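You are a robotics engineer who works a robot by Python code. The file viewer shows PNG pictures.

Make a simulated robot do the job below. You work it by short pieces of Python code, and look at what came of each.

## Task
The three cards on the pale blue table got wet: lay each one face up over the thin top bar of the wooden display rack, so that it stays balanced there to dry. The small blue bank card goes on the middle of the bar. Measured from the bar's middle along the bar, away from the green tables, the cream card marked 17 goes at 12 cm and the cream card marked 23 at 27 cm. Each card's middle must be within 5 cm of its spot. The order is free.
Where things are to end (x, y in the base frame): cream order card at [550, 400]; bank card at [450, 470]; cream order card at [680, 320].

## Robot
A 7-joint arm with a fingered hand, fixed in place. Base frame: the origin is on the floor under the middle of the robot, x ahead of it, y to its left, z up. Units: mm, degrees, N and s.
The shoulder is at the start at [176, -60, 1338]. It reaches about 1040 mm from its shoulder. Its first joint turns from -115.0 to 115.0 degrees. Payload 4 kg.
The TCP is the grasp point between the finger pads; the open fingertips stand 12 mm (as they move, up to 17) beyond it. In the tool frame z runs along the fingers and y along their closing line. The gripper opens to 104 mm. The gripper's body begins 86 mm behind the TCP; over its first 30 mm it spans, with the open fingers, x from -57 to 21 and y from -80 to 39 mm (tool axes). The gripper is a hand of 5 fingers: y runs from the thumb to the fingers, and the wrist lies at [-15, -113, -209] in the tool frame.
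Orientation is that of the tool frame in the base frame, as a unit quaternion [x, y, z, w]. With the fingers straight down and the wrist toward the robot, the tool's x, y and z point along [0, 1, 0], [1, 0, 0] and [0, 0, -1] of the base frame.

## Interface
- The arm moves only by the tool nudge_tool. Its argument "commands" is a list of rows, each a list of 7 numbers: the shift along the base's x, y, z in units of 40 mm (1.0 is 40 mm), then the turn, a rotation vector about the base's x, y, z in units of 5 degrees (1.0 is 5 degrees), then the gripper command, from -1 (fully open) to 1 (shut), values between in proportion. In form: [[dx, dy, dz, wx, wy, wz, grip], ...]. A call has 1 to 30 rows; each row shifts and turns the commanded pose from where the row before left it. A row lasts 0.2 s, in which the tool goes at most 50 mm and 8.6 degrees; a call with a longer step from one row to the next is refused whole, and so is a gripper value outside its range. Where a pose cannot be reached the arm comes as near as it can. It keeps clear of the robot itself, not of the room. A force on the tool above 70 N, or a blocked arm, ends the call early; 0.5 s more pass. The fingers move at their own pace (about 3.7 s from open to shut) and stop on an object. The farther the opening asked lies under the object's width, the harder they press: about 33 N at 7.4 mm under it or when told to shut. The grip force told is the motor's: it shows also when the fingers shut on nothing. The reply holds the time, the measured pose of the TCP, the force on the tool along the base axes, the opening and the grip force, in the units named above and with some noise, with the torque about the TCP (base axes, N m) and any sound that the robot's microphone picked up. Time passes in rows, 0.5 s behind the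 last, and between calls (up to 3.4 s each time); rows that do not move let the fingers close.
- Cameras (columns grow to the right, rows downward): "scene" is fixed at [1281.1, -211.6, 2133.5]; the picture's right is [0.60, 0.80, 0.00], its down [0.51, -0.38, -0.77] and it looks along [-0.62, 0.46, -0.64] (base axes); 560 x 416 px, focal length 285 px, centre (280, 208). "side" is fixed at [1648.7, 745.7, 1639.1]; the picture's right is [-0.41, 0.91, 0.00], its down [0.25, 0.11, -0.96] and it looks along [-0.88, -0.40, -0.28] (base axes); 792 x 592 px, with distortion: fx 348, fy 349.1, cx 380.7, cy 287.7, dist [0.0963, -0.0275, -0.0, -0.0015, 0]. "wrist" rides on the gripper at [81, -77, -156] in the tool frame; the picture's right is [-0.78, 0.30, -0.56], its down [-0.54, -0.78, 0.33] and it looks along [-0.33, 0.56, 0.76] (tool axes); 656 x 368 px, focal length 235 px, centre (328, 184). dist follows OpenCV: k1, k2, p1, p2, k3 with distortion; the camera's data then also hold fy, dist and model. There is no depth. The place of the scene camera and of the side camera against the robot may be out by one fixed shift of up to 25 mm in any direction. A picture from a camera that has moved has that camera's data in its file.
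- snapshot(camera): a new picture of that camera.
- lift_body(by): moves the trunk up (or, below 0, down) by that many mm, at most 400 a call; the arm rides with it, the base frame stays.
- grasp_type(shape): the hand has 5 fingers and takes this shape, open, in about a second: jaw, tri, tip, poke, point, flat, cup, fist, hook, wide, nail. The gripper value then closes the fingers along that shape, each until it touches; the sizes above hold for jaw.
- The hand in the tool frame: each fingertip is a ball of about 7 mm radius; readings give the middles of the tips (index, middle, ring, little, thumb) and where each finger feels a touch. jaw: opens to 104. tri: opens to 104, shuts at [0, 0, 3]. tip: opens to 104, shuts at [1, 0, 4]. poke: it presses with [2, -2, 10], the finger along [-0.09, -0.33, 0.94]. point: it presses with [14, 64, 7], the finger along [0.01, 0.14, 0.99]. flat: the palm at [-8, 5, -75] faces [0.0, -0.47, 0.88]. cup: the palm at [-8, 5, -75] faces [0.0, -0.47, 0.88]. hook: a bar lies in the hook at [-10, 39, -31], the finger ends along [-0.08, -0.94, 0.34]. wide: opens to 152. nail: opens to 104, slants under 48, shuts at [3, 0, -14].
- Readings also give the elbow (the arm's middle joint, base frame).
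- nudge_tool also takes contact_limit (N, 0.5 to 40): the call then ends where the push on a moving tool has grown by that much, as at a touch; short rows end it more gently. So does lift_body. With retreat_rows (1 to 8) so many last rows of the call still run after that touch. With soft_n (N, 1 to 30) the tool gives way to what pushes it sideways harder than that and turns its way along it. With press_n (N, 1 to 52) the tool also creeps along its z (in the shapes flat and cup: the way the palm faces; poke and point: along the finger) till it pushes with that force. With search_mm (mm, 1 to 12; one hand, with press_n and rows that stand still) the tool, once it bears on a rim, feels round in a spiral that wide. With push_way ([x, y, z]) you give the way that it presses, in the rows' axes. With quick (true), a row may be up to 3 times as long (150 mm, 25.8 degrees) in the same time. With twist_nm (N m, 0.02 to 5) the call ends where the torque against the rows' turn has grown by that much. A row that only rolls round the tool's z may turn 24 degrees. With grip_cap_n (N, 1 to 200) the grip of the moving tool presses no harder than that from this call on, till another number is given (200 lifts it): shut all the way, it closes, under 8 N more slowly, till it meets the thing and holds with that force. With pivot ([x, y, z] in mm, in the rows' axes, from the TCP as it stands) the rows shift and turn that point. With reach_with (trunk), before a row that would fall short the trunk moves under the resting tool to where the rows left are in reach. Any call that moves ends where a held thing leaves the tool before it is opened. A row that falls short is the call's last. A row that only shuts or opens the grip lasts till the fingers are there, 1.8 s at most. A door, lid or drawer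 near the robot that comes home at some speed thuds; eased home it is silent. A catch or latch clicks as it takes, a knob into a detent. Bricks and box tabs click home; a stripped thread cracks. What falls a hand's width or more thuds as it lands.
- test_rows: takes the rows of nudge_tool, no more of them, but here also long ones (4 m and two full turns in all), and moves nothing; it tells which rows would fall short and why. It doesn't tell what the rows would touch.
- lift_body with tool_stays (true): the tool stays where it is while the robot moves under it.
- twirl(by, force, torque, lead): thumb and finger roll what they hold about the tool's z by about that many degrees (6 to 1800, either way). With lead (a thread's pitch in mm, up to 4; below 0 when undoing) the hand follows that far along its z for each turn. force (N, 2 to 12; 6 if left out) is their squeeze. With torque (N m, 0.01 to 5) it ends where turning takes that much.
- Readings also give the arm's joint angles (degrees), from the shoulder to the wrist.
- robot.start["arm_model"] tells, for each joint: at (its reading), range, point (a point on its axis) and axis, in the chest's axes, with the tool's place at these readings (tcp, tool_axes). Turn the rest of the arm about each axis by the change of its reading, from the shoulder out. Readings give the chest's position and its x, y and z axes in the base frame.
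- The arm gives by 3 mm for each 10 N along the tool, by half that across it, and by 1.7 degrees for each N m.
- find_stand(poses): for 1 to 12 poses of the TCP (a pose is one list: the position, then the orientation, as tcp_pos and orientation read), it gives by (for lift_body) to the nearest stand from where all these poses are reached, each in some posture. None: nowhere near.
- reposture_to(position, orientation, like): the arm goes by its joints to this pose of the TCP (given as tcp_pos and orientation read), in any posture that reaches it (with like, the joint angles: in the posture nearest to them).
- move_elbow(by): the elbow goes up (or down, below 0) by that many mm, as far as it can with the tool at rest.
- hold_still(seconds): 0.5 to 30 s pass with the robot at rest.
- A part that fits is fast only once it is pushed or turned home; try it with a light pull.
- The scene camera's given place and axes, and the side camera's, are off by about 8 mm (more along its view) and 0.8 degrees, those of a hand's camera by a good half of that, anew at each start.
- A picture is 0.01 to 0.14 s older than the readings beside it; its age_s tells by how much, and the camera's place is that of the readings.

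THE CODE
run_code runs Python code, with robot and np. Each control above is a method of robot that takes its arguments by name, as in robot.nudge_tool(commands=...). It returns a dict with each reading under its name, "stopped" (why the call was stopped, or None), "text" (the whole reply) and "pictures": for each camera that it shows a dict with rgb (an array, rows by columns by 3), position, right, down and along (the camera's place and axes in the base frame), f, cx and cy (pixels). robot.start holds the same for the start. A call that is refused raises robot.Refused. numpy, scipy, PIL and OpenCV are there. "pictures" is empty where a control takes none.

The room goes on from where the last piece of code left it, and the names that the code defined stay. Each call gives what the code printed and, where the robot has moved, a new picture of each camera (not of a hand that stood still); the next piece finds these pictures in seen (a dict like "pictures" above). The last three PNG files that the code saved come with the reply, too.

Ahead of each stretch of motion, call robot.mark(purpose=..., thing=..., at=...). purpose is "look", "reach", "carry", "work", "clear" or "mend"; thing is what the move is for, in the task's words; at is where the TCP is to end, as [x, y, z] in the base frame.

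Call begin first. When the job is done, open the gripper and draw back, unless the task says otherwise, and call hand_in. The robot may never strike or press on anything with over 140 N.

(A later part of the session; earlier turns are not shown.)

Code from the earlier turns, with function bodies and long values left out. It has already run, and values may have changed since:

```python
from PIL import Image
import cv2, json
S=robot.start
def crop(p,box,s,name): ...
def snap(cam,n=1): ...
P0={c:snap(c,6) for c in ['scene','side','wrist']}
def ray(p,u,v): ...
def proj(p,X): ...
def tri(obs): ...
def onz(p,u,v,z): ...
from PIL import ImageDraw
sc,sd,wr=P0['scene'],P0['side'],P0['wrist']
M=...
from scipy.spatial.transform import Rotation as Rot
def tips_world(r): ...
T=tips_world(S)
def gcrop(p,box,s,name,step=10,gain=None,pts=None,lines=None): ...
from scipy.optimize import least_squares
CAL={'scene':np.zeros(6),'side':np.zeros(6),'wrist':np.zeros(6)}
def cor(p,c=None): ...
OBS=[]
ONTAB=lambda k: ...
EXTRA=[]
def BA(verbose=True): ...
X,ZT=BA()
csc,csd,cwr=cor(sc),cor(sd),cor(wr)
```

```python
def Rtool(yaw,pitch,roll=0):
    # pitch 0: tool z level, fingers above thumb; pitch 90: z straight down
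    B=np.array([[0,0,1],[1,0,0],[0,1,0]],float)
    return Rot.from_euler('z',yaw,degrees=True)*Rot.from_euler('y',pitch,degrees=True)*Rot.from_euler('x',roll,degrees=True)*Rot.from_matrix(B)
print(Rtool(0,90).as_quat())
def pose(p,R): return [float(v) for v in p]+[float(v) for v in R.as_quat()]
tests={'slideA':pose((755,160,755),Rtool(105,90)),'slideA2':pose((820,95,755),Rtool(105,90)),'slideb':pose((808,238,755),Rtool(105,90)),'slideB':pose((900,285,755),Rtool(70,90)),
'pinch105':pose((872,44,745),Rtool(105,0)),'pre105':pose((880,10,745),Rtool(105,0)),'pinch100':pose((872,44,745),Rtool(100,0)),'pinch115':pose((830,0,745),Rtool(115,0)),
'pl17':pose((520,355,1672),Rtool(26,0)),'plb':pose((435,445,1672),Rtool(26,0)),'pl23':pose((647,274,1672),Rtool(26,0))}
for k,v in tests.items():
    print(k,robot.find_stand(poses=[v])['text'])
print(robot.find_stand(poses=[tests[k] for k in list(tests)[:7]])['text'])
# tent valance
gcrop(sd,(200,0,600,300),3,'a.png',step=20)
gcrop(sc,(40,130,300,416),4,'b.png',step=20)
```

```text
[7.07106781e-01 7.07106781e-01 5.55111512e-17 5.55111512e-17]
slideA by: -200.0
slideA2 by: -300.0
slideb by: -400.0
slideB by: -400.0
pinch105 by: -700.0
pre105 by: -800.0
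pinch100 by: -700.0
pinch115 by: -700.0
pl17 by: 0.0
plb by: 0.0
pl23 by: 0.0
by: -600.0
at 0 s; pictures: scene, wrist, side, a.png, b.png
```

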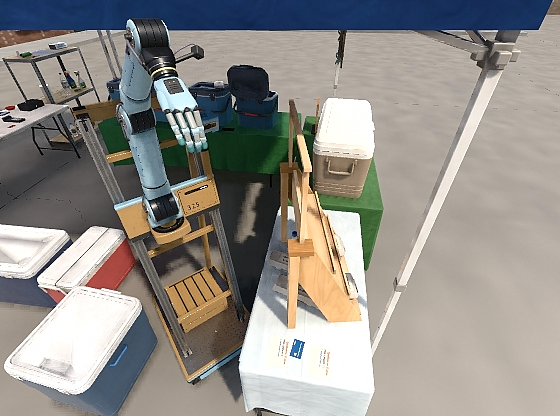

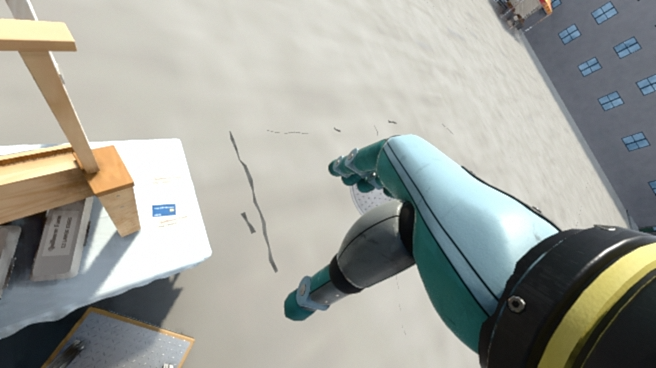

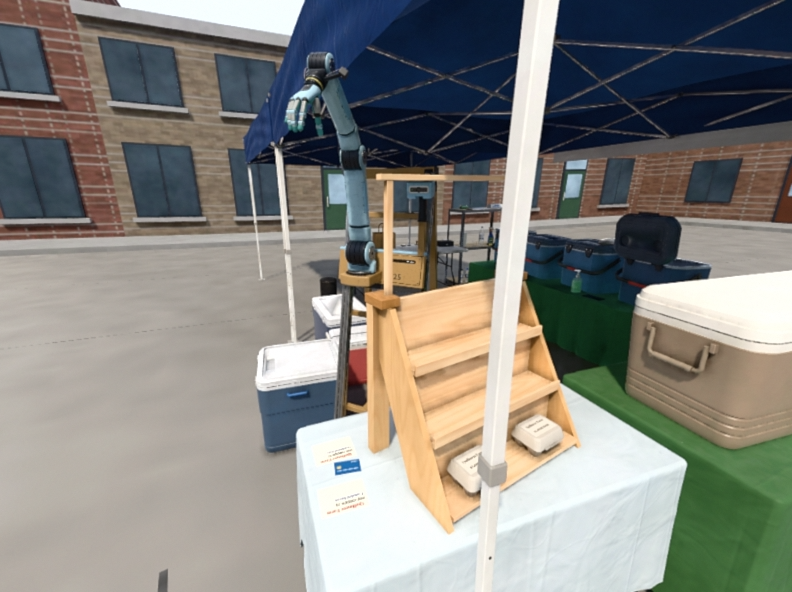

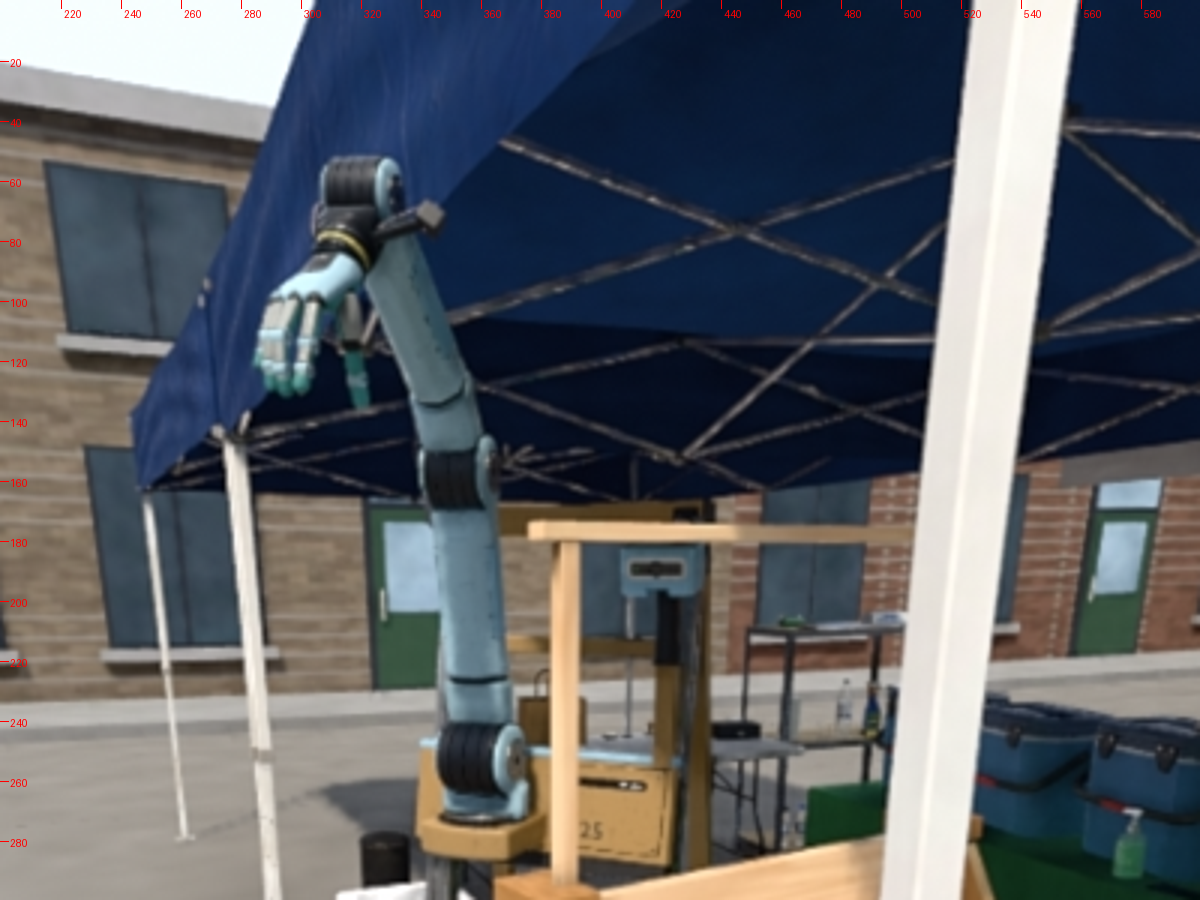

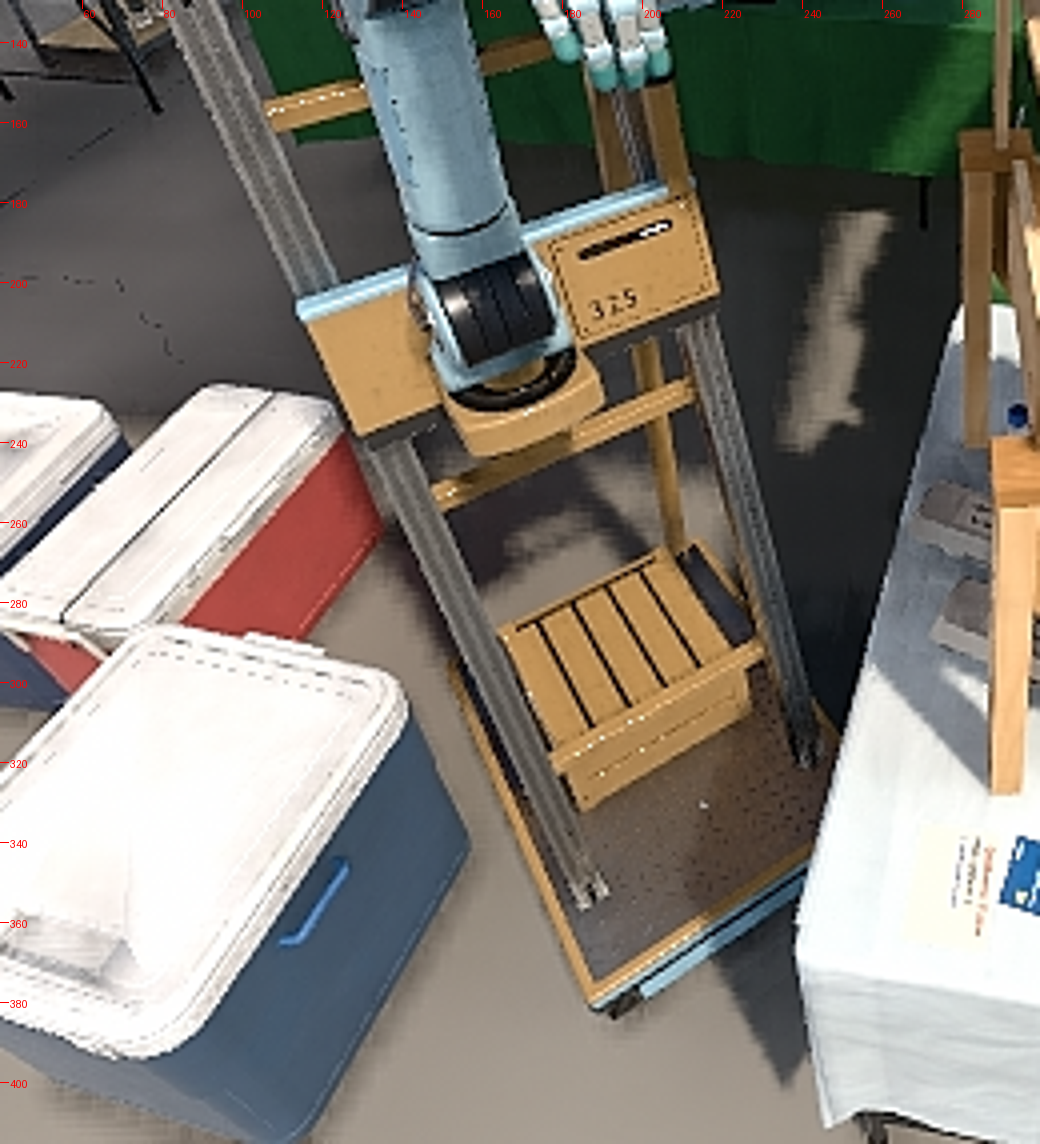

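```python
AM=S['arm_model']; Q0=np.array(AM['at']);PT=np.array(AM['point']);AX=np.array(AM['axis']);RG=np.array(AM['range'])
def fk(q,zs):
    R=np.eye(3);t=np.zeros(3);pts=[]
    for i in range(7):
        pts.append(R@PT[i]+t)
        Ri=Rot.from_rotvec(AX[i]/np.linalg.norm(AX[i])*np.radians(q[i]-Q0[i])).as_matrix()
        t=R@(PT[i]-Ri@PT[i])+t; R=R@Ri
    c=np.array([176.8,-0.6,zs])
    return R@np.array(AM['tcp'])+t+c,Rot.from_matrix(R@np.array(AM['tool_axes']).T),np.array(pts)+c
def ik(p,R,zs,q0):
    def f(q):
        a,b,_=fk(q,zs); return np.concatenate([a-p,(b*R.inv()).as_rotvec()*300,(q-q0)*0.02])
    s=least_squares(f,np.clip(q0,RG[:,0]+1,RG[:,1]-1),bounds=(RG[:,0],RG[:,1]))
    return s.x,np.linalg.norm(s.fun[:6])
q=np.array([0,50,8,50,0,60,0.])
for k,v in tests.items():
    zs=738 if not k.startswith('pl') else 1138
    q,e=ik(np.array(v[:3]),Rot.from_quat(v[3:]),zs,q); pts=fk(q,zs)[2]
    print(k,q.round(0),round(e,1),'elbow',pts[3].round(0),'wrist',pts[5].round(0),np.linalg.norm(pts[5]-pts[1]).round(0))
print(tri([(csc,62,392),(csd,260,382)]),tri([(csc,138,300),(csd,352,372)]))
print([onz(csc,u,v,600).round(0) for u,v in [(138,300),(68,392),(5,372)]])
```

```text
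slideA [ 21.  44.  55.  78.   2.  67. -83.] 0.0 elbow [ 481. -141. 1025.] wrist [799.  54. 964.] 672.0
slideA2 [ 20.  51.  52.  63.  -1.  78. -87.] 0.0 elbow [ 512. -149.  984.] wrist [864. -11. 964.] 725.0
slideb [  6.  53.  51.  58.  -2.  73. -77.] 0.0 elbow [531. -67. 974.] wrist [852. 132. 964.] 738.0
slideB [ -5.  56.  39.  44.  -5.  59. -47.] 0.0 elbow [541.  -3. 950.] wrist [875. 173. 964.] 771.0
pinch105 [ 26.  97.  86.  41.  35.  95. -96.] 0.0 elbow [ 570. -211.  684.] wrist [ 941. -154.  632.] 778.0
pre105 [ 25.  97.  86.  33.  35. 100. -92.] 0.0 elbow [ 574. -201.  684.] wrist [ 949. -188.  632.] 790.0
pinch100 [  31.   97.   86.   49.   35.   88. -101.] 0.0 elbow [ 558. -241.  683.] wrist [ 923. -159.  632.] 761.0
pinch115 [ 30.  97.  86.  43.  35. 104. -90.] 0.0 elbow [ 561. -234.  685.] wrist [ 932. -183.  632.] 773.0
pl17 [ 36.  25. 123. 106.  29. -71. -73.] 0.0 elbow [ 327. -127. 1531.] wrist [ 339.  250. 1559.] 547.0
plb [ 36.   3. 117.  98.  43. -68. -63.] 0.0 elbow [ 201.  -35. 1563.] wrist [ 254.  340. 1559.] 585.0
pl23 [ 50.  29. 117. 104.  18. -55. -59.] 0.0 elbow [ 324. -180. 1520.] wrist [ 466.  169. 1559.] 559.0
(array([ 155.6, -800.2,  446.1]), [8.2, 8.2]) (array([-180.8, -326.7,  446.5]), [11.2, 11.2])
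[array([ -35., -322.,  600.]), array([ 284., -727.,  600.]), array([  -3., -969.,  600.])]
at 0 s; pictures: none, as the robot has not moved
```

```python
def snap(cam,n=3):
    ims=[];
    for i in range(n):
        r=robot.snapshot(camera=cam); p=r['pictures'][cam]; ims.append(p['rgb'].astype(float))
    q=dict(p); q['rgb']=np.clip(np.mean(ims,0),0,255).round().astype(np.uint8); q['f32']=np.mean(ims,0); q['cam']=cam; q['r']=LAST
    return q
def snapall(n=3): return {c:snap(c,n) for c in ('scene','side','wrist')}
robot.mark(purpose='reach',thing='cream order card',at=[760,160,760])
LAST=robot.lift_body(by=-400); print(LAST['text'])
P1=snapall()
LAST=robot.lift_body(by=-200); print(LAST['text'])
P2=snapall()
LAST=robot.grasp_type(shape='tri'); print(LAST['text'])
gcrop(P1['wrist'],(0,0,656,368),2,'a.png',step=20)
```

```text
time_s: 5.5
tcp_pos: [614.4, -2.2, 1412.6]
orientation: [0.707, 0.707, -0.001, 0.001]
force: [0.6, 0.6, 0.0]
moment: [0.0, 0.02, -0.02]
opening: 103.4
gripper_force: 0.0
shape: jaw
fingertips: [[6.3, 58.3, 3.6], [-10.7, 58.4, 4.0], [-27.8, 59.0, 0.6], [-42.8, 57.4, -19.2], [0.1, -59.2, 2.1]]
joint angles: [-0.9, -8.4, 6.2, 61.2, -3.5, 90.4, 6.2]
elbow: [226.3, -57.2, 1364.3]
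trunk travel left (down, up): [-473.0, 437.0]
chest position: [250.4, -0.1, 937.5]
chest axes: [[1.0, 0.0, -0.0008], [0.0, 1.0, 0.0002], [0.0008, -0.0002, 1.0]]
time_s: 8.5
tcp_pos: [614.0, -3.8, 1212.8]
orientation: [0.707, 0.707, -0.001, 0.001]
force: [0.6, 0.7, -0.4]
moment: [0.0, 0.01, 0.02]
opening: 103.4
gripper_force: 0.0
shape: jaw
fingertips: [[6.3, 58.3, 3.6], [-10.7, 58.4, 4.0], [-27.8, 59.0, 0.6], [-42.8, 57.4, -19.2], [0.1, -59.2, 2.1]]
joint angles: [-1.3, -12.9, 5.8, 65.0, -3.1, 91.0, 6.3]
elbow: [232.5, -57.1, 1160.8]
trunk travel left (down, up): [-273.0, 637.0]
chest position: [286.3, -0.2, 737.3]
chest axes: [[1.0, 0.0, -0.0009], [0.0, 1.0, 0.0002], [0.0009, -0.0002, 1.0]]
time_s: 9.4
tcp_pos: [614.0, -3.8, 1212.5]
orientation: [0.707, 0.707, -0.001, 0.001]
force: [0.2, 0.0, 0.2]
moment: [-0.01, -0.01, 0.02]
opening: 102.4
gripper_force: 0.0
shape: tri
fingertips: [[8.5, 57.7, 2.7], [-8.3, 59.3, 4.0], [-25.8, -8.7, -49.1], [-36.5, -9.9, -55.1], [0.1, -59.2, 2.1]]
joint angles: [-1.3, -12.9, 5.9, 65.1, -3.2, 91.0, 6.4]
elbow: [232.5, -57.1, 1160.8]
trunk travel left (down, up): [-273.0, 637.0]
chest position: [286.3, -0.2, 737.3]
chest axes: [[1.0, 0.0, -0.0009], [0.0, 1.0, 0.0002], [0.0009, -0.0002, 1.0]]
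at 9 s; pictures: scene, wrist, side, a.png
```

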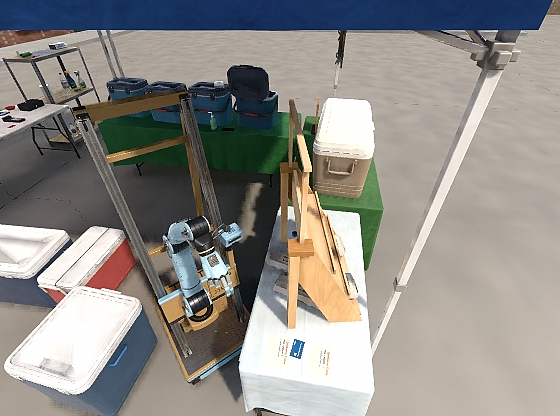

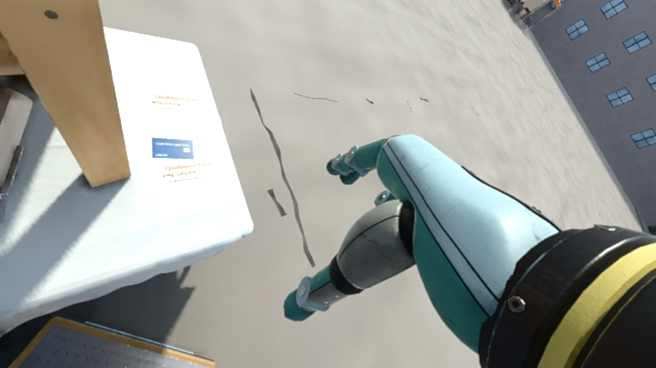

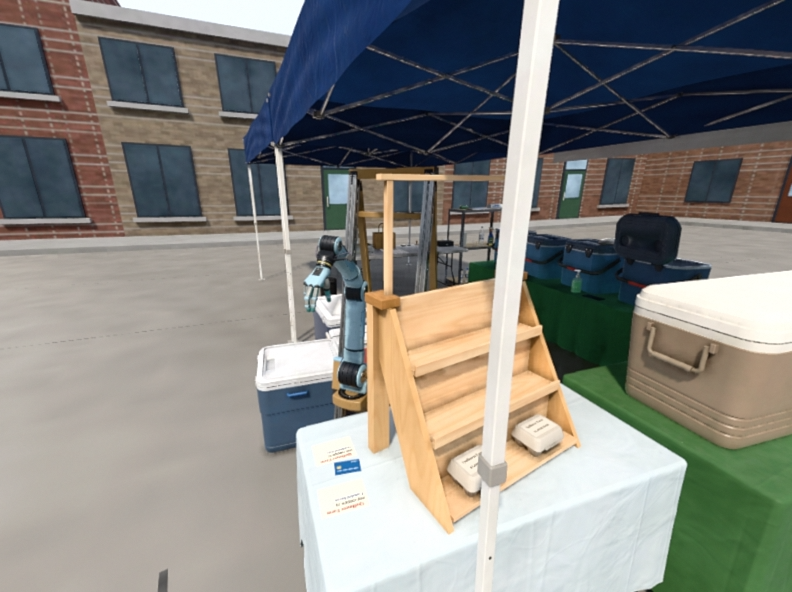

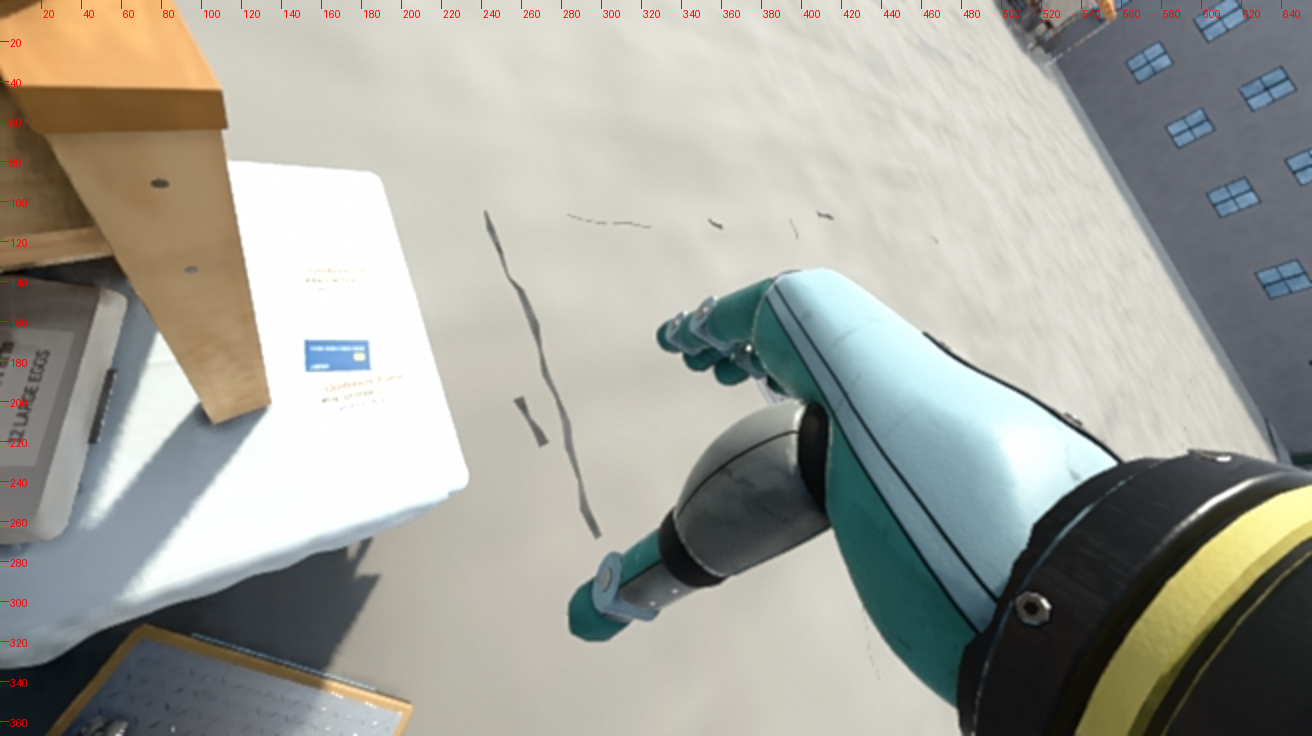

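```python
from scipy.ndimage import map_coordinates, gaussian_filter
def edgefit(img,a,b,w=3,n=15,lo=.15,hi=.85):
    a=np.array(a,float);b=np.array(b,float);d=(b-a)/np.linalg.norm(b-a);nn=np.array([-d[1],d[0]])
    ts=np.linspace(-w,w,int(w*10)+1);pts=[]
    for t in np.linspace(lo,hi,n):
        c=a+(b-a)*t; P=c+ts[:,None]*nn
        v=map_coordinates(img,[P[:,1],P[:,0]],order=3,mode='nearest'); g=np.abs(np.gradient(v))
        g=np.where(g>g.max()*.5,g,0); pts.append(c+nn*(g@ts)/g.sum())
    pts=np.array(pts); vx,vy,x,y=cv2.fitLine(pts.astype(np.float32),cv2.DIST_HUBER,0,.01,.01).ravel()
    return np.cross([x,y,1],[x+vx*100,y+vy*100,1])
def quadfit(img,c,w=3):
    c=np.array(c,float)
    for it in range(2):
        L=[edgefit(img,c[i],c[(i+1)%4],w if it==0 else 2) for i in range(4)]
        c=np.array([np.cross(L[i-1],L[i]) for i in range(4)]); c=c[:,:2]/c[:,2:]
    return c
bk=np.array([X['b%d'%i] for i in (1,2,3,4)])
for P in (P0,P1,P2):
    p=P['wrist']; c0=proj(cor(p),bk); c=quadfit(p['f32'][...,0],c0); print(c0.round(1).tolist(),c.round(1).tolist()); P['bq']=c
T2=tips_world(P2['scene']['r'])
gcrop(cor(P2['wrist']),(80,30,280,260),5,'a.png',gain=(100,255),pts=[X[k] for k in X if ONTAB(k)])
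gcrop(cor(P2['scene']),(195,260,245,310),14,'b.png',pts=T2)
gcrop(cor(P2['side']),(295,270,345,320),14,'c.png',pts=T2)
```

```text
[[175.6, 214.8], [151.8, 216.8], [151.4, 204.7], [175.0, 203.1]] [[175.2, 214.8], [152.2, 215.5], [151.7, 205.3], [174.8, 204.1]]
[[184.6, 184.6], [151.1, 185.2], [150.4, 168.6], [183.5, 168.8]] [[184.6, 184.8], [152.3, 185.0], [151.7, 169.6], [183.5, 169.7]]
[[192.5, 158.0], [150.2, 156.2], [149.4, 135.7], [190.9, 138.8]] [[193.1, 159.1], [152.0, 156.3], [151.5, 137.3], [191.3, 140.1]]
at 9 s; pictures: a.png, b.png, c.png
```

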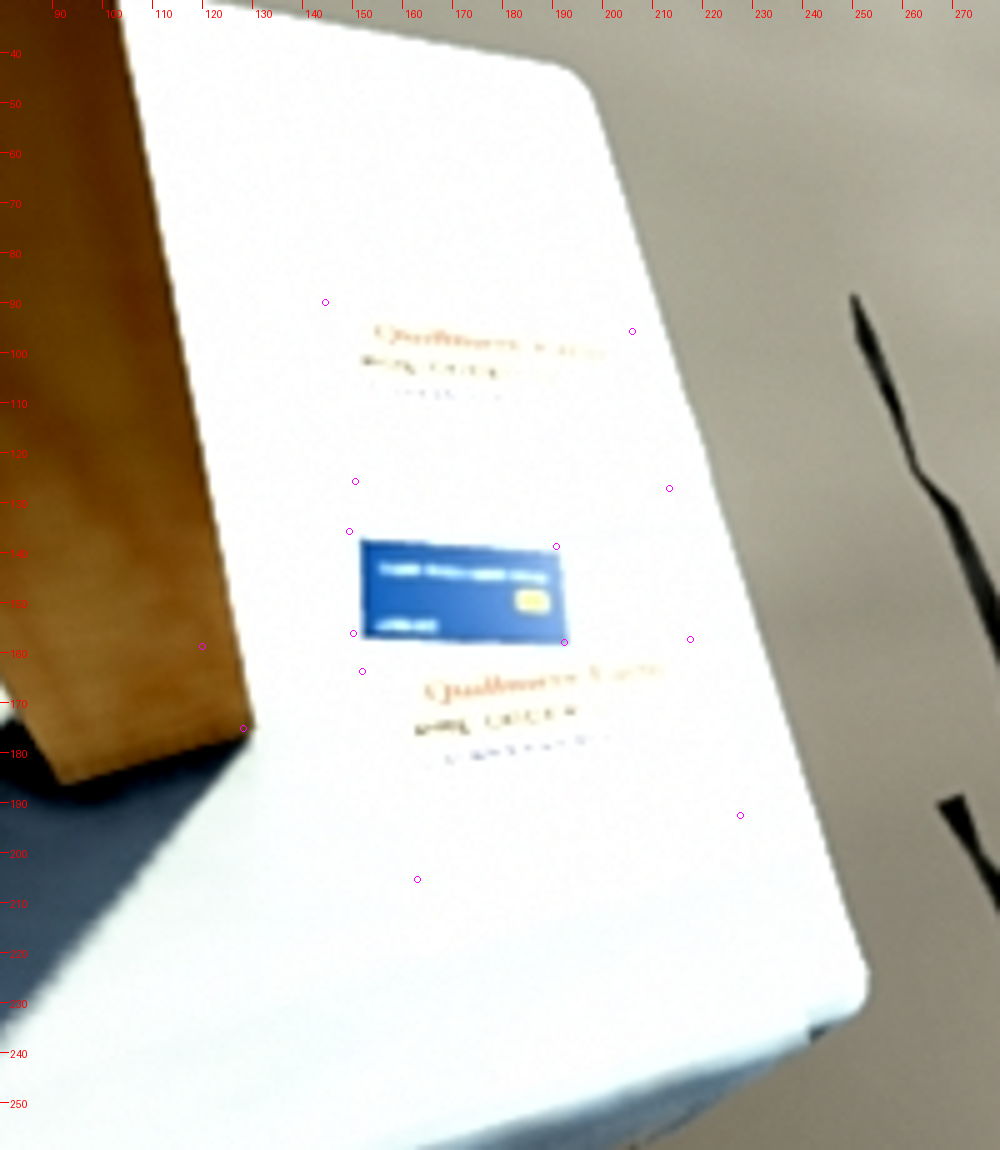

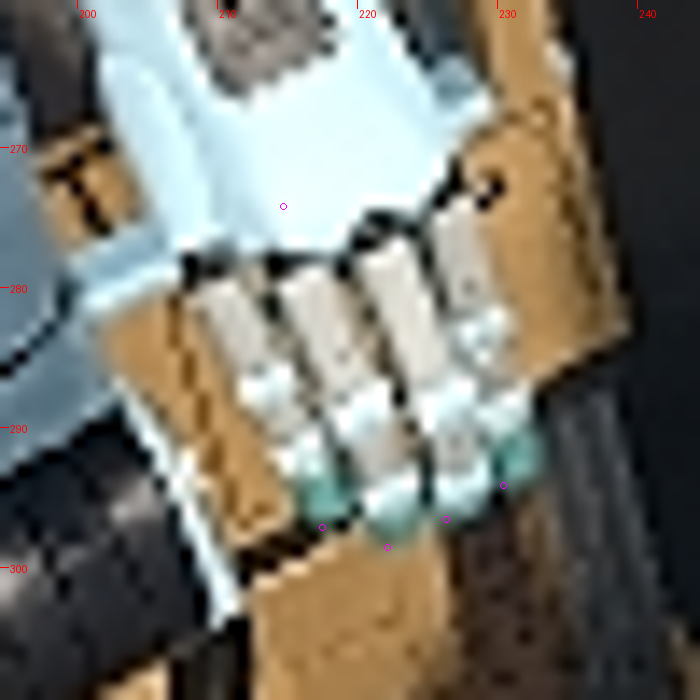

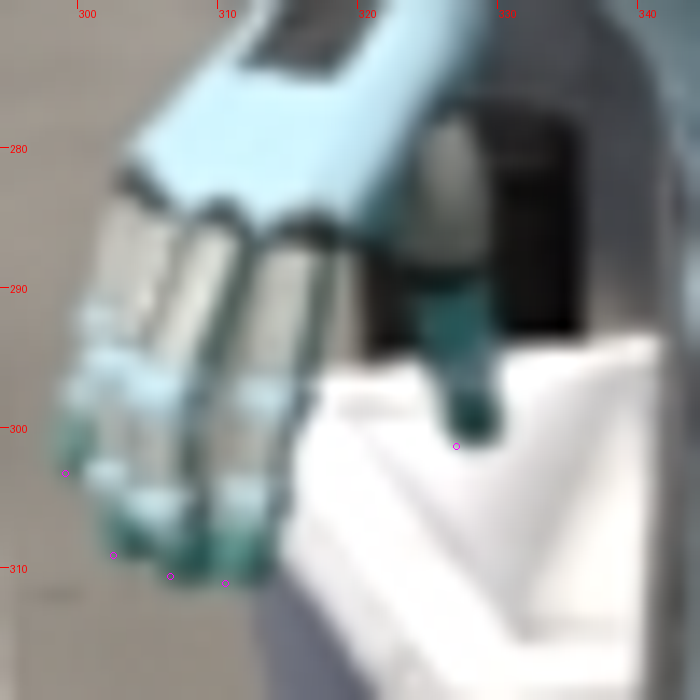

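```python
for P in (P1,P2):
    for i in range(4): OBS.append((P['wrist'],'b%d'%(i+1),tuple(P['bq'][i]),0.7))
OBS.append((P2['wrist'],'leg1',(130.3,175.7),.7))
for p,L in ((P2['scene'],[(231.2,292.2),(227,295),(222.5,296.2),(217.6,294.8),None]),(P2['side'],[(311.7,309.2),(307.7,309),(303.6,307.3),(300.2,302),(328.3,299.3)])):
    for Xp,uv in zip(T2,L):
        if uv: OBS.append((p,Xp,uv,0.8))
X,ZT=BA()
csc,csd=cor(sc),cor(sd)
NN=np.array([1,-1,0])/2**.5; EE=np.array([1,1,0])/2**.5
tf=lambda P:np.stack([np.array(P)@NN,np.array(P)@EE],-1).round(1)
print('edge scene',tf([onz(csc,u,v,ZT) for u,v in[(241,370.5),(300,380.3),(370,393)]]))
print('edge wrist',tf([onz(cor(P2['wrist']),u,v,ZT) for u,v in[(198.5,50),(221,120),(253,222)]]))
for a in 'ABb':
    c=np.array([X[a+str(i)] for i in (1,2,3,4)]); print(a,c.mean(0).round(1),tf(c.mean(0)),np.linalg.norm(c-np.roll(c,-1,0),axis=1).round(1),np.degrees(np.arctan2(*((c[0]+c[3]-c[1]-c[2])[1::-1]))).round(1))
def fk(q,zs):
    R=np.eye(3);t=np.zeros(3);pts=[]
    for i in range(7):
        pts.append(R@PT[i]+t)
        Ri=Rot.from_rotvec(AX[i]/np.linalg.norm(AX[i])*np.radians(q[i]-Q0[i])).as_matrix()
        t=R@(PT[i]-Ri@PT[i])+t; R=R@Ri
    c=np.array([176.8+(1338-zs)*0.1825,-0.3,zs])
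    return R@np.array(AM['tcp'])+t+c,Rot.from_matrix(R@np.array(AM['tool_axes']).T),np.array(pts)+c
for tp in [(872,44),(923,118),(1011,182)]:
  q=np.array([20,50,50,60,0,70,-80.])
  for yaw in (95,105,115,125,135):
    q,e=ik(np.array([*tp,742]),Rtool(yaw,0),737,q); pts=fk(q,737)[2]
    print(tp,yaw,q.round(0),round(e,1),'elbow',pts[3].round(0),'wrist',pts[5].round(0),np.linalg.norm(pts[5]-pts[1]).round(0))
```

```text
cost 53.78705023240008 111 zt 740.4 2.2
scene [ 12.57 -10.76  -6.01   0.8   -0.42  -0.23]
side [ 14.79 -12.69  -4.42   0.17  -0.31   0.11]
wrist [-0.67  3.33  0.14  0.45  0.73  0.31]
A1 [790.3  56.1 740.6] [2.3 2.1 2.2]
A2 [689.8 156.  740.4] [2.5 2.2 2.2]
A3 [761.7 229.2 740.3] [2.5 2.2 2.2]
A4 [863.3 127.5 740.3] [2.2 2.2 2.2]
B1 [936.8 183.2 740.5] [2.2 2.4 2.2]
B2 [842.3 288.5 740.5] [2.5 2.2 2.2]
B3 [918.5 355.4 740.4] [2.6 2.4 2.2]
B4 [1013.1  251.7  740.4] [2.3 2.5 2.2]
b1 [824.7 173.6 740.6] [1.9 1.7 2.2]
b2 [776.2 243.2 740.6] [2.  1.7 2.2]
b3 [818.3 273.8 740.4] [2.1 1.8 2.2]
b4 [868.6 205.6 740.3] [2.  1.9 2.2]
bar1 [ 720.6  288.2 1671. ] [1.8 1.4 1.3]
bar1b [ 720.5  288.4 1656.5] [1.8 1.4 1.4]
bar2 [ 734.4  308.6 1670.9] [2.  1.6 1.4]
leg1 [714.4 247.1 740.3] [2.  1.7 2.2]
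leg2 [737.4 280.6 740.5] [2.6 2.2 2.2]
edge scene [[ 561.4  499.1]
 [ 560.7  767.9]
 [ 564.2 1069.8]]
edge wrist [[ 556.4 1063.5]
 [ 558.8  819.7]
 [ 559.8  507. ]]
A [776.3 142.2 740.4] [448.3 649.5] [141.7 102.6 143.7 102.1] -44.9
B [927.7 269.7 740.4] [465.2 846.7] [141.5 101.4 140.4 102.6] -47.9
b [821.9 224.1 740.5] [422.8 739.6] [84.9 52.  84.8 54.3] -54.4
(872, 44) 95 [  50.   96.   82.   87.   38.   70. -117.] 0.0 elbow [ 586. -358.  685.] wrist [ 905. -163.  629.] 637.0
(872, 44) 105 [  45.   95.   82.   79.   36.   81. -109.] 0.0 elbow [ 612. -330.  692.] wrist [ 941. -154.  629.] 670.0
(872, 44) 115 [  39.   95.   81.   70.   36.   91. -102.] 0.0 elbow [ 637. -297.  694.] wrist [ 974. -139.  629.] 701.0
(872, 44) 125 [ 33.  95.  82.  61.  35. 101. -94.] 0.0 elbow [ 659. -260.  693.] wrist [1004. -119.  629.] 729.0
(872, 44) 135 [ 27.  96.  82.  52.  36. 111. -86.] 0.0 elbow [ 679. -217.  691.] wrist [1030.  -93.  629.] 753.0
(923, 118) 95 [  38.   98.   85.   76.   38.   69. -117.] 0.0 elbow [ 639. -290.  678.] wrist [956. -89. 629.] 680.0
(923, 118) 105 [  33.   97.   84.   66.   37.   80. -108.] 0.0 elbow [ 661. -255.  685.] wrist [992. -80. 629.] 714.0
(923, 118) 115 [  26.   96.   83.   55.   36.   92. -100.] 0.0 elbow [ 681. -211.  688.] wrist [1025.  -65.  629.] 747.0
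(923, 118) 125 [ 18.  96.  84.  41.  36. 105. -90.] 0.0 elbow [ 698. -154.  686.] wrist [1055.  -45.  629.] 777.0
(923, 118) 135 [  6. 105. 127.  23.   2. 115. -69.] 3.9 elbow [703. -71. 654.] wrist [1077.  -20.  629.] 800.0
(1011, 182) 95 [  19.   97.   85.   46.   39.   77. -110.] 0.0 elbow [ 696. -162.  683.] wrist [1044.  -25.  629.] 767.0
(1011, 182) 105 [  6.  97.  85.  19.  39.  96. -96.] 0.1 elbow [708. -62. 681.] wrist [1079.  -16.  629.] 802.0
(1011, 182) 115 [  2.  97.  86.  11.  39. 104. -88.] 26.2 elbow [707. -32. 681.] wrist [1081.   -8.  630.] 804.0
(1011, 182) 125 [  1.  98.  88.  11.  38. 108. -82.] 52.8 elbow [707. -26. 681.] wrist [1080.    3.  631.] 804.0
(1011, 182) 135 [ -0.  98.  93.  11.  35. 113. -76.] 78.1 elbow [706. -19. 681.] wrist [1079.   18.  630.] 804.0
at 9 s; pictures: none, as the robot has not moved
```

```python
from scipy.interpolate import BSpline
G=lambda op: float(np.clip(1-2*op/104,-1,1))
def ne(n,e,z): return NN*n+EE*e+np.array([0,0,z])
B0=Rot.from_matrix(np.array([[0,0,1],[1,0,0],[0,1,0]],float))
def ypr(r): return (Rot.from_quat(r['orientation'])*B0.inv()).as_euler('ZYX',degrees=True)
def curpose(): return np.array(LAST['tcp_pos'],float),Rot.from_quat(LAST['orientation'])
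def mkrows(wps,grip,v=45,w=8,start=None,ease=True):
    # wps: control points (pos,Rot); smooth B-spline from the present pose to the last one
    p0,R0=start or curpose()
    Ps=np.array([p0]+[np.array(a,float) for a,b in wps]);Rs=[R0]+[b for a,b in wps]
    Q=[Rs[0].as_quat()]
    for R in Rs[1:]:
        q=R.as_quat();Q.append(q if q@Q[-1]>0 else -q)
    C=np.hstack([Ps,Q]);m=len(C);k=min(2,m-1)
    t=np.concatenate([[0]*k,np.linspace(0,1,m-k+1),[1]*k]);u=np.linspace(0,1,600);sp=BSpline(t,C,k);D=sp(u)
    RR=Rot.from_quat(D[:,3:])
    ds=np.maximum(np.linalg.norm(np.diff(D[:,:3],axis=0),axis=1)/v,np.degrees((RR[1:]*RR[:-1].inv()).magnitude())/w)+1e-9
    s=np.concatenate([[0],np.cumsum(ds)]);L=s[-1]
    n=1
    while True:
        prof=np.ones(n)
        if ease and n>=3: prof[0]=prof[-1]=.45
        if ease and n>=7: prof[1]=prof[-2]=.8
        if prof.sum()>=L-1e-4: break
        n+=1
    ss=np.concatenate([[0],np.cumsum(prof)])/prof.sum()*L
    D=sp(np.clip(np.interp(ss,s,u),0,1));RR=Rot.from_quat(D[:,3:])
    dp=np.diff(D[:,:3],axis=0)/40;dr=np.degrees((RR[1:]*RR[:-1].inv()).as_rotvec())/5
    g=[grip(x) for x in ss[1:]/L] if callable(grip) else [grip]*n
    global PATH; PATH=(D[:,:3],RR)
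    return [[float(x) for x in (*a,*b,c)] for a,b,c in zip(dp,dr,g)]
def show(r):
    print({k:r[k] for k in r if k not in('text','pictures','chest axes','trunk travel left (down, up)','shape')}); print(' n,e',tf(r['tcp_pos']))
def go(rows,**kw):
    global LAST
    for i in range(0,len(rows),30):
        LAST=robot.nudge_tool(commands=rows[i:i+30],**kw)
        if LAST['stopped']: break
    show(LAST); return LAST
rows=mkrows([((770,40,1020),Rtool(70,90)),(ne(436,650,800),Rtool(120,90))],G(30))
print(len(rows),robot.test_rows(commands=rows)['text'])
robot.mark(purpose='reach',thing='cream order card',at=[float(v) for v in ne(436,650,755)])
go(rows); P3=snapall()
gcrop(cor(P3['wrist']),(0,0,656,368),2,'a.png',step=20,pts=[X[k] for k in X if ONTAB(k)])
```

```text
17 every row is in reach
fingertips at the last pose, as now bent (base frame): [[731.0, 199.0, 797.0], [746.0, 208.0, 796.0], [794.0, 158.0, 849.0], [805.0, 162.0, 856.0], [797.0, 101.0, 798.0]]
{'stopped': None, 'time_s': 14.0, 'tcp_pos': [769.0, 150.4, 801.2], 'orientation': [-0.258, 0.966, -0.001, -0.001], 'force': [0.8, 0.5, 0.3], 'moment': [0.03, 0.01, 0.0], 'opening': 30.6, 'gripper_force': 0.1, 'fingertips': [[8.6, 22.0, 4.4], [-9.1, 21.8, 3.7], [-25.3, -6.9, -54.5], [-36.8, -7.8, -60.8], [-0.3, -23.2, 2.6]], 'joint angles': [-13.1, 22.6, -1.1, 89.2, 35.6, 82.9, -117.1], 'elbow': [481.2, -15.8, 1117.2], "joints allow a turn about the tool's z of": [90.0, -100.0], 'chest position': [286.5, -0.1, 737.2]}
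 n,e [437.4 650.1]
at 14 s; pictures: scene, wrist, side, a.png
```

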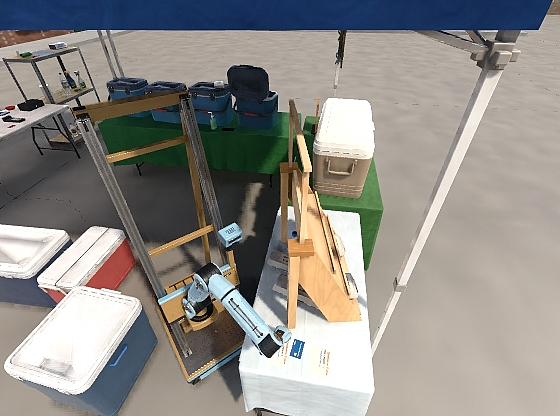

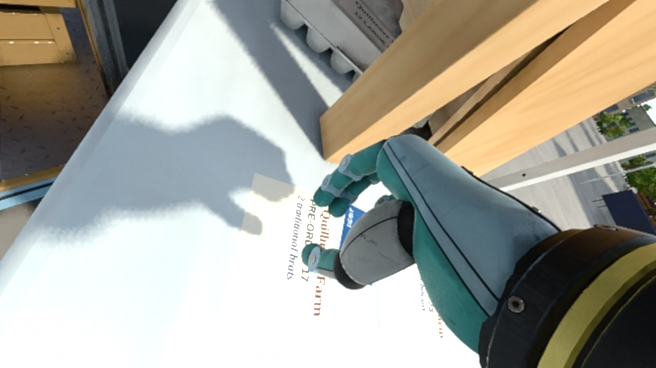

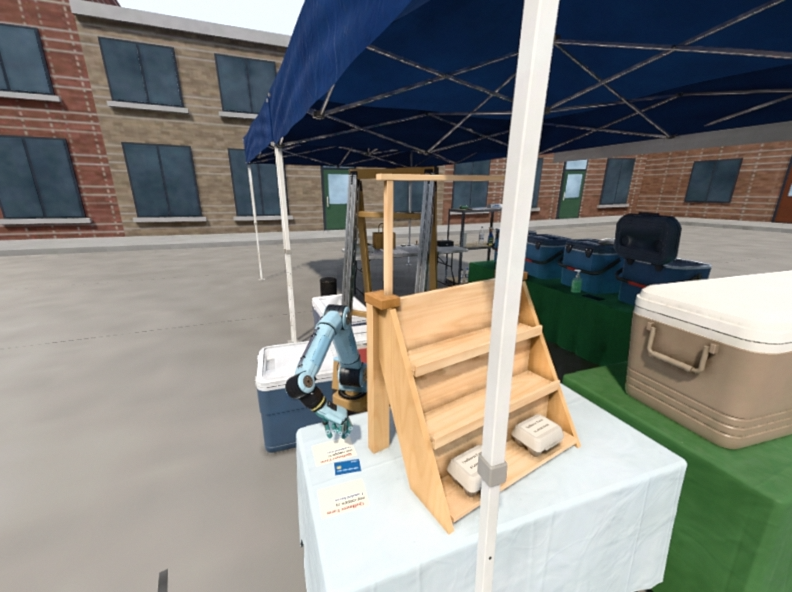

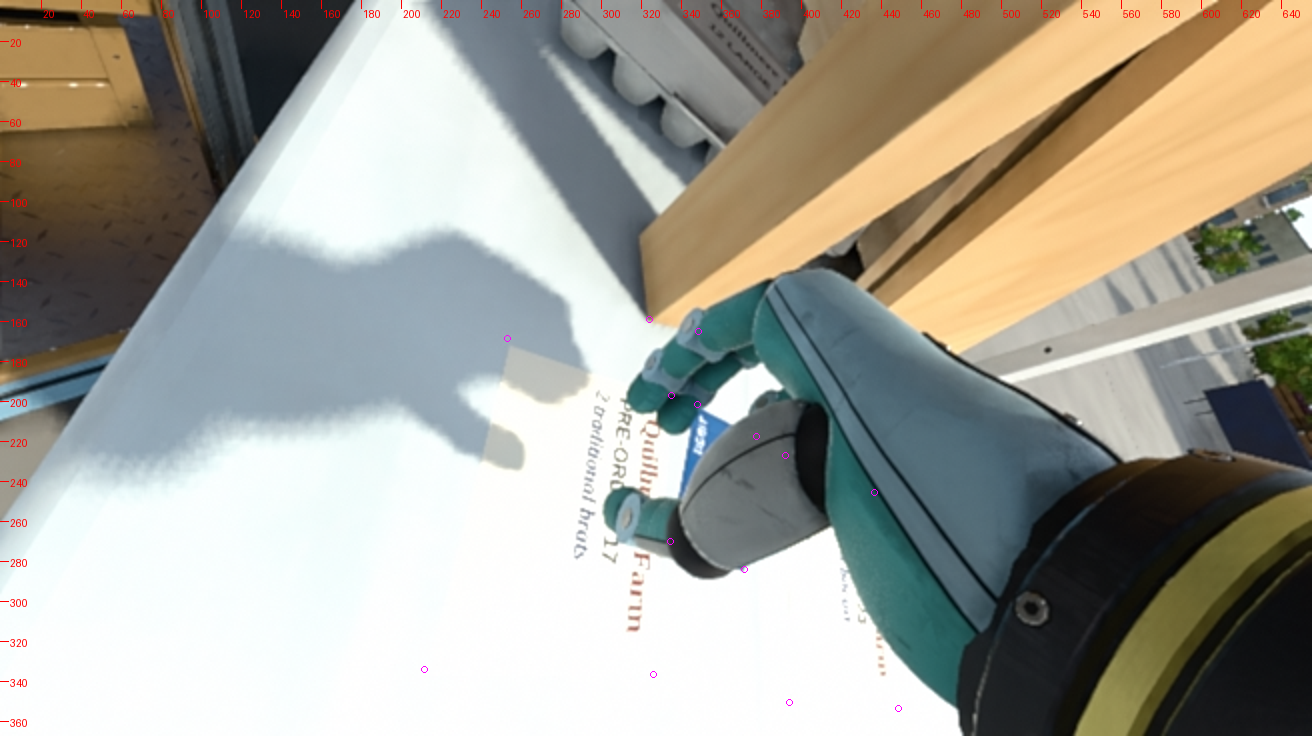

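```python
def level(R,tips):
    t=np.array(tips)[[0,1,4]];nv=np.cross(t[0]-t[2],t[1]-t[2]);nv/=np.linalg.norm(nv);nv*=np.sign(nv[2])
    nw=R.apply(nv);ax=np.cross(nw,[0,0,-1]);return Rot.from_rotvec(ax)*R
Rs=level(Rtool(120,90),LAST['fingertips'])
go(mkrows([(ne(436,650,760),Rs)],G(30),v=25))
go([[0,0,-2/40,0,0,0,G(30)]]*9,contact_limit=3)
print(LAST['text']); print(tips_world(LAST).round(1))
P4=snapall()
gcrop(cor(P3['wrist']),(200,110,400,350),4,'a.png',pts=[X[k] for k in X if ONTAB(k)]+list(tips_world(P3['wrist']['r'])))
gcrop(cor(P4['wrist']),(160,80,420,368),4,'b.png',pts=[X[k] for k in X if ONTAB(k)]+list(tips_world(LAST)))
```

```text
{'stopped': None, 'time_s': 14.9, 'tcp_pos': [766.4, 153.1, 757.9], 'orientation': [-0.258, 0.966, 0.012, -0.024], 'force': [0.0, -0.1, -1.1], 'moment': [0.0, 0.02, 0.03], 'opening': 30.6, 'gripper_force': 0.1, 'fingertips': [[8.6, 22.0, 4.4], [-9.1, 21.8, 3.7], [-25.3, -6.9, -54.5], [-36.8, -7.8, -60.8], [-0.3, -23.2, 2.6]], 'joint angles': [-13.9, 25.8, -2.5, 91.7, 37.5, 81.2, -119.9], 'elbow': [498.5, -8.6, 1104.5], "joints allow a turn about the tool's z of": [90.0, -100.0], 'chest position': [286.6, -0.1, 736.9]}
 n,e [433.7 650.2]
{'stopped': "stopped in row 5: the force on the tool changed by as much as was asked; the commanded pose now lies on the row's line, as far along as the tool got", 'time_s': 16.4, 'tcp_pos': [764.6, 153.3, 752.6], 'orientation': [-0.258, 0.966, 0.012, -0.024], 'force': [0.1, -0.1, 1.8], 'moment': [-0.01, -0.02, 0.0], 'opening': 30.8, 'gripper_force': 0.0, 'fingertips': [[8.6, 22.0, 4.4], [-9.1, 21.8, 3.7], [-25.3, -6.9, -54.5], [-36.8, -7.8, -60.8], [-0.3, -23.2, 2.6]], 'touch': [None, None, None, None, [3.6, -27.0, 11.7]], 'joint angles': [-13.9, 26.1, -2.3, 92.3, 37.5, 80.4, -120.2], 'elbow': [501.1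, -7.3, 1104.1], "joints allow a turn about the tool's z of": [90.0, -110.0], 'chest position': [286.6, -0.1, 736.9], 'stopped in row 5': "the force on the tool changed by as much as was asked; the commanded pose now lies on the row's line, as far along as the tool got"}
 n,e [432.3 649.1]
time_s: 16.4
tcp_pos: [764.6, 153.3, 752.6]
orientation: [-0.258, 0.966, 0.012, -0.024]
force: [0.1, -0.1, 1.8]
moment: [-0.01, -0.02, 0.0]
opening: 30.8
gripper_force: 0.0
shape: tri
fingertips: [[8.6, 22.0, 4.4], [-9.1, 21.8, 3.7], [-25.3, -6.9, -54.5], [-36.8, -7.8, -60.8], [-0.3, -23.2, 2.6]]
touch: [-, -, -, -, [3.6, -27.0, 11.7]]
joint angles: [-13.9, 26.1, -2.3, 92.3, 37.5, 80.4, -120.2]
elbow: [501.1, -7.3, 1104.1]
joints allow a turn about the tool's z of: [90.0, -110.0]
trunk travel left (down, up): [-274.0, 636.0]
chest position: [286.6, -0.1, 736.9]
chest axes: [[1.0, 0.0, -0.0012], [0.0, 1.0, 0.0], [0.0012, 0.0, 1.0]]
stopped in row 5: the force on the tool changed by as much as was asked; the commanded pose now lies on the row's line, as far along as the tool got
[[746.  168.1 749.3]
 [761.4 176.8 749.3]
 [792.8 159.4 805.8]
 [803.5 164.2 811.6]
 [776.3 133.4 749.2]]
at 16 s; pictures: scene, wrist, side, a.png, b.png
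```

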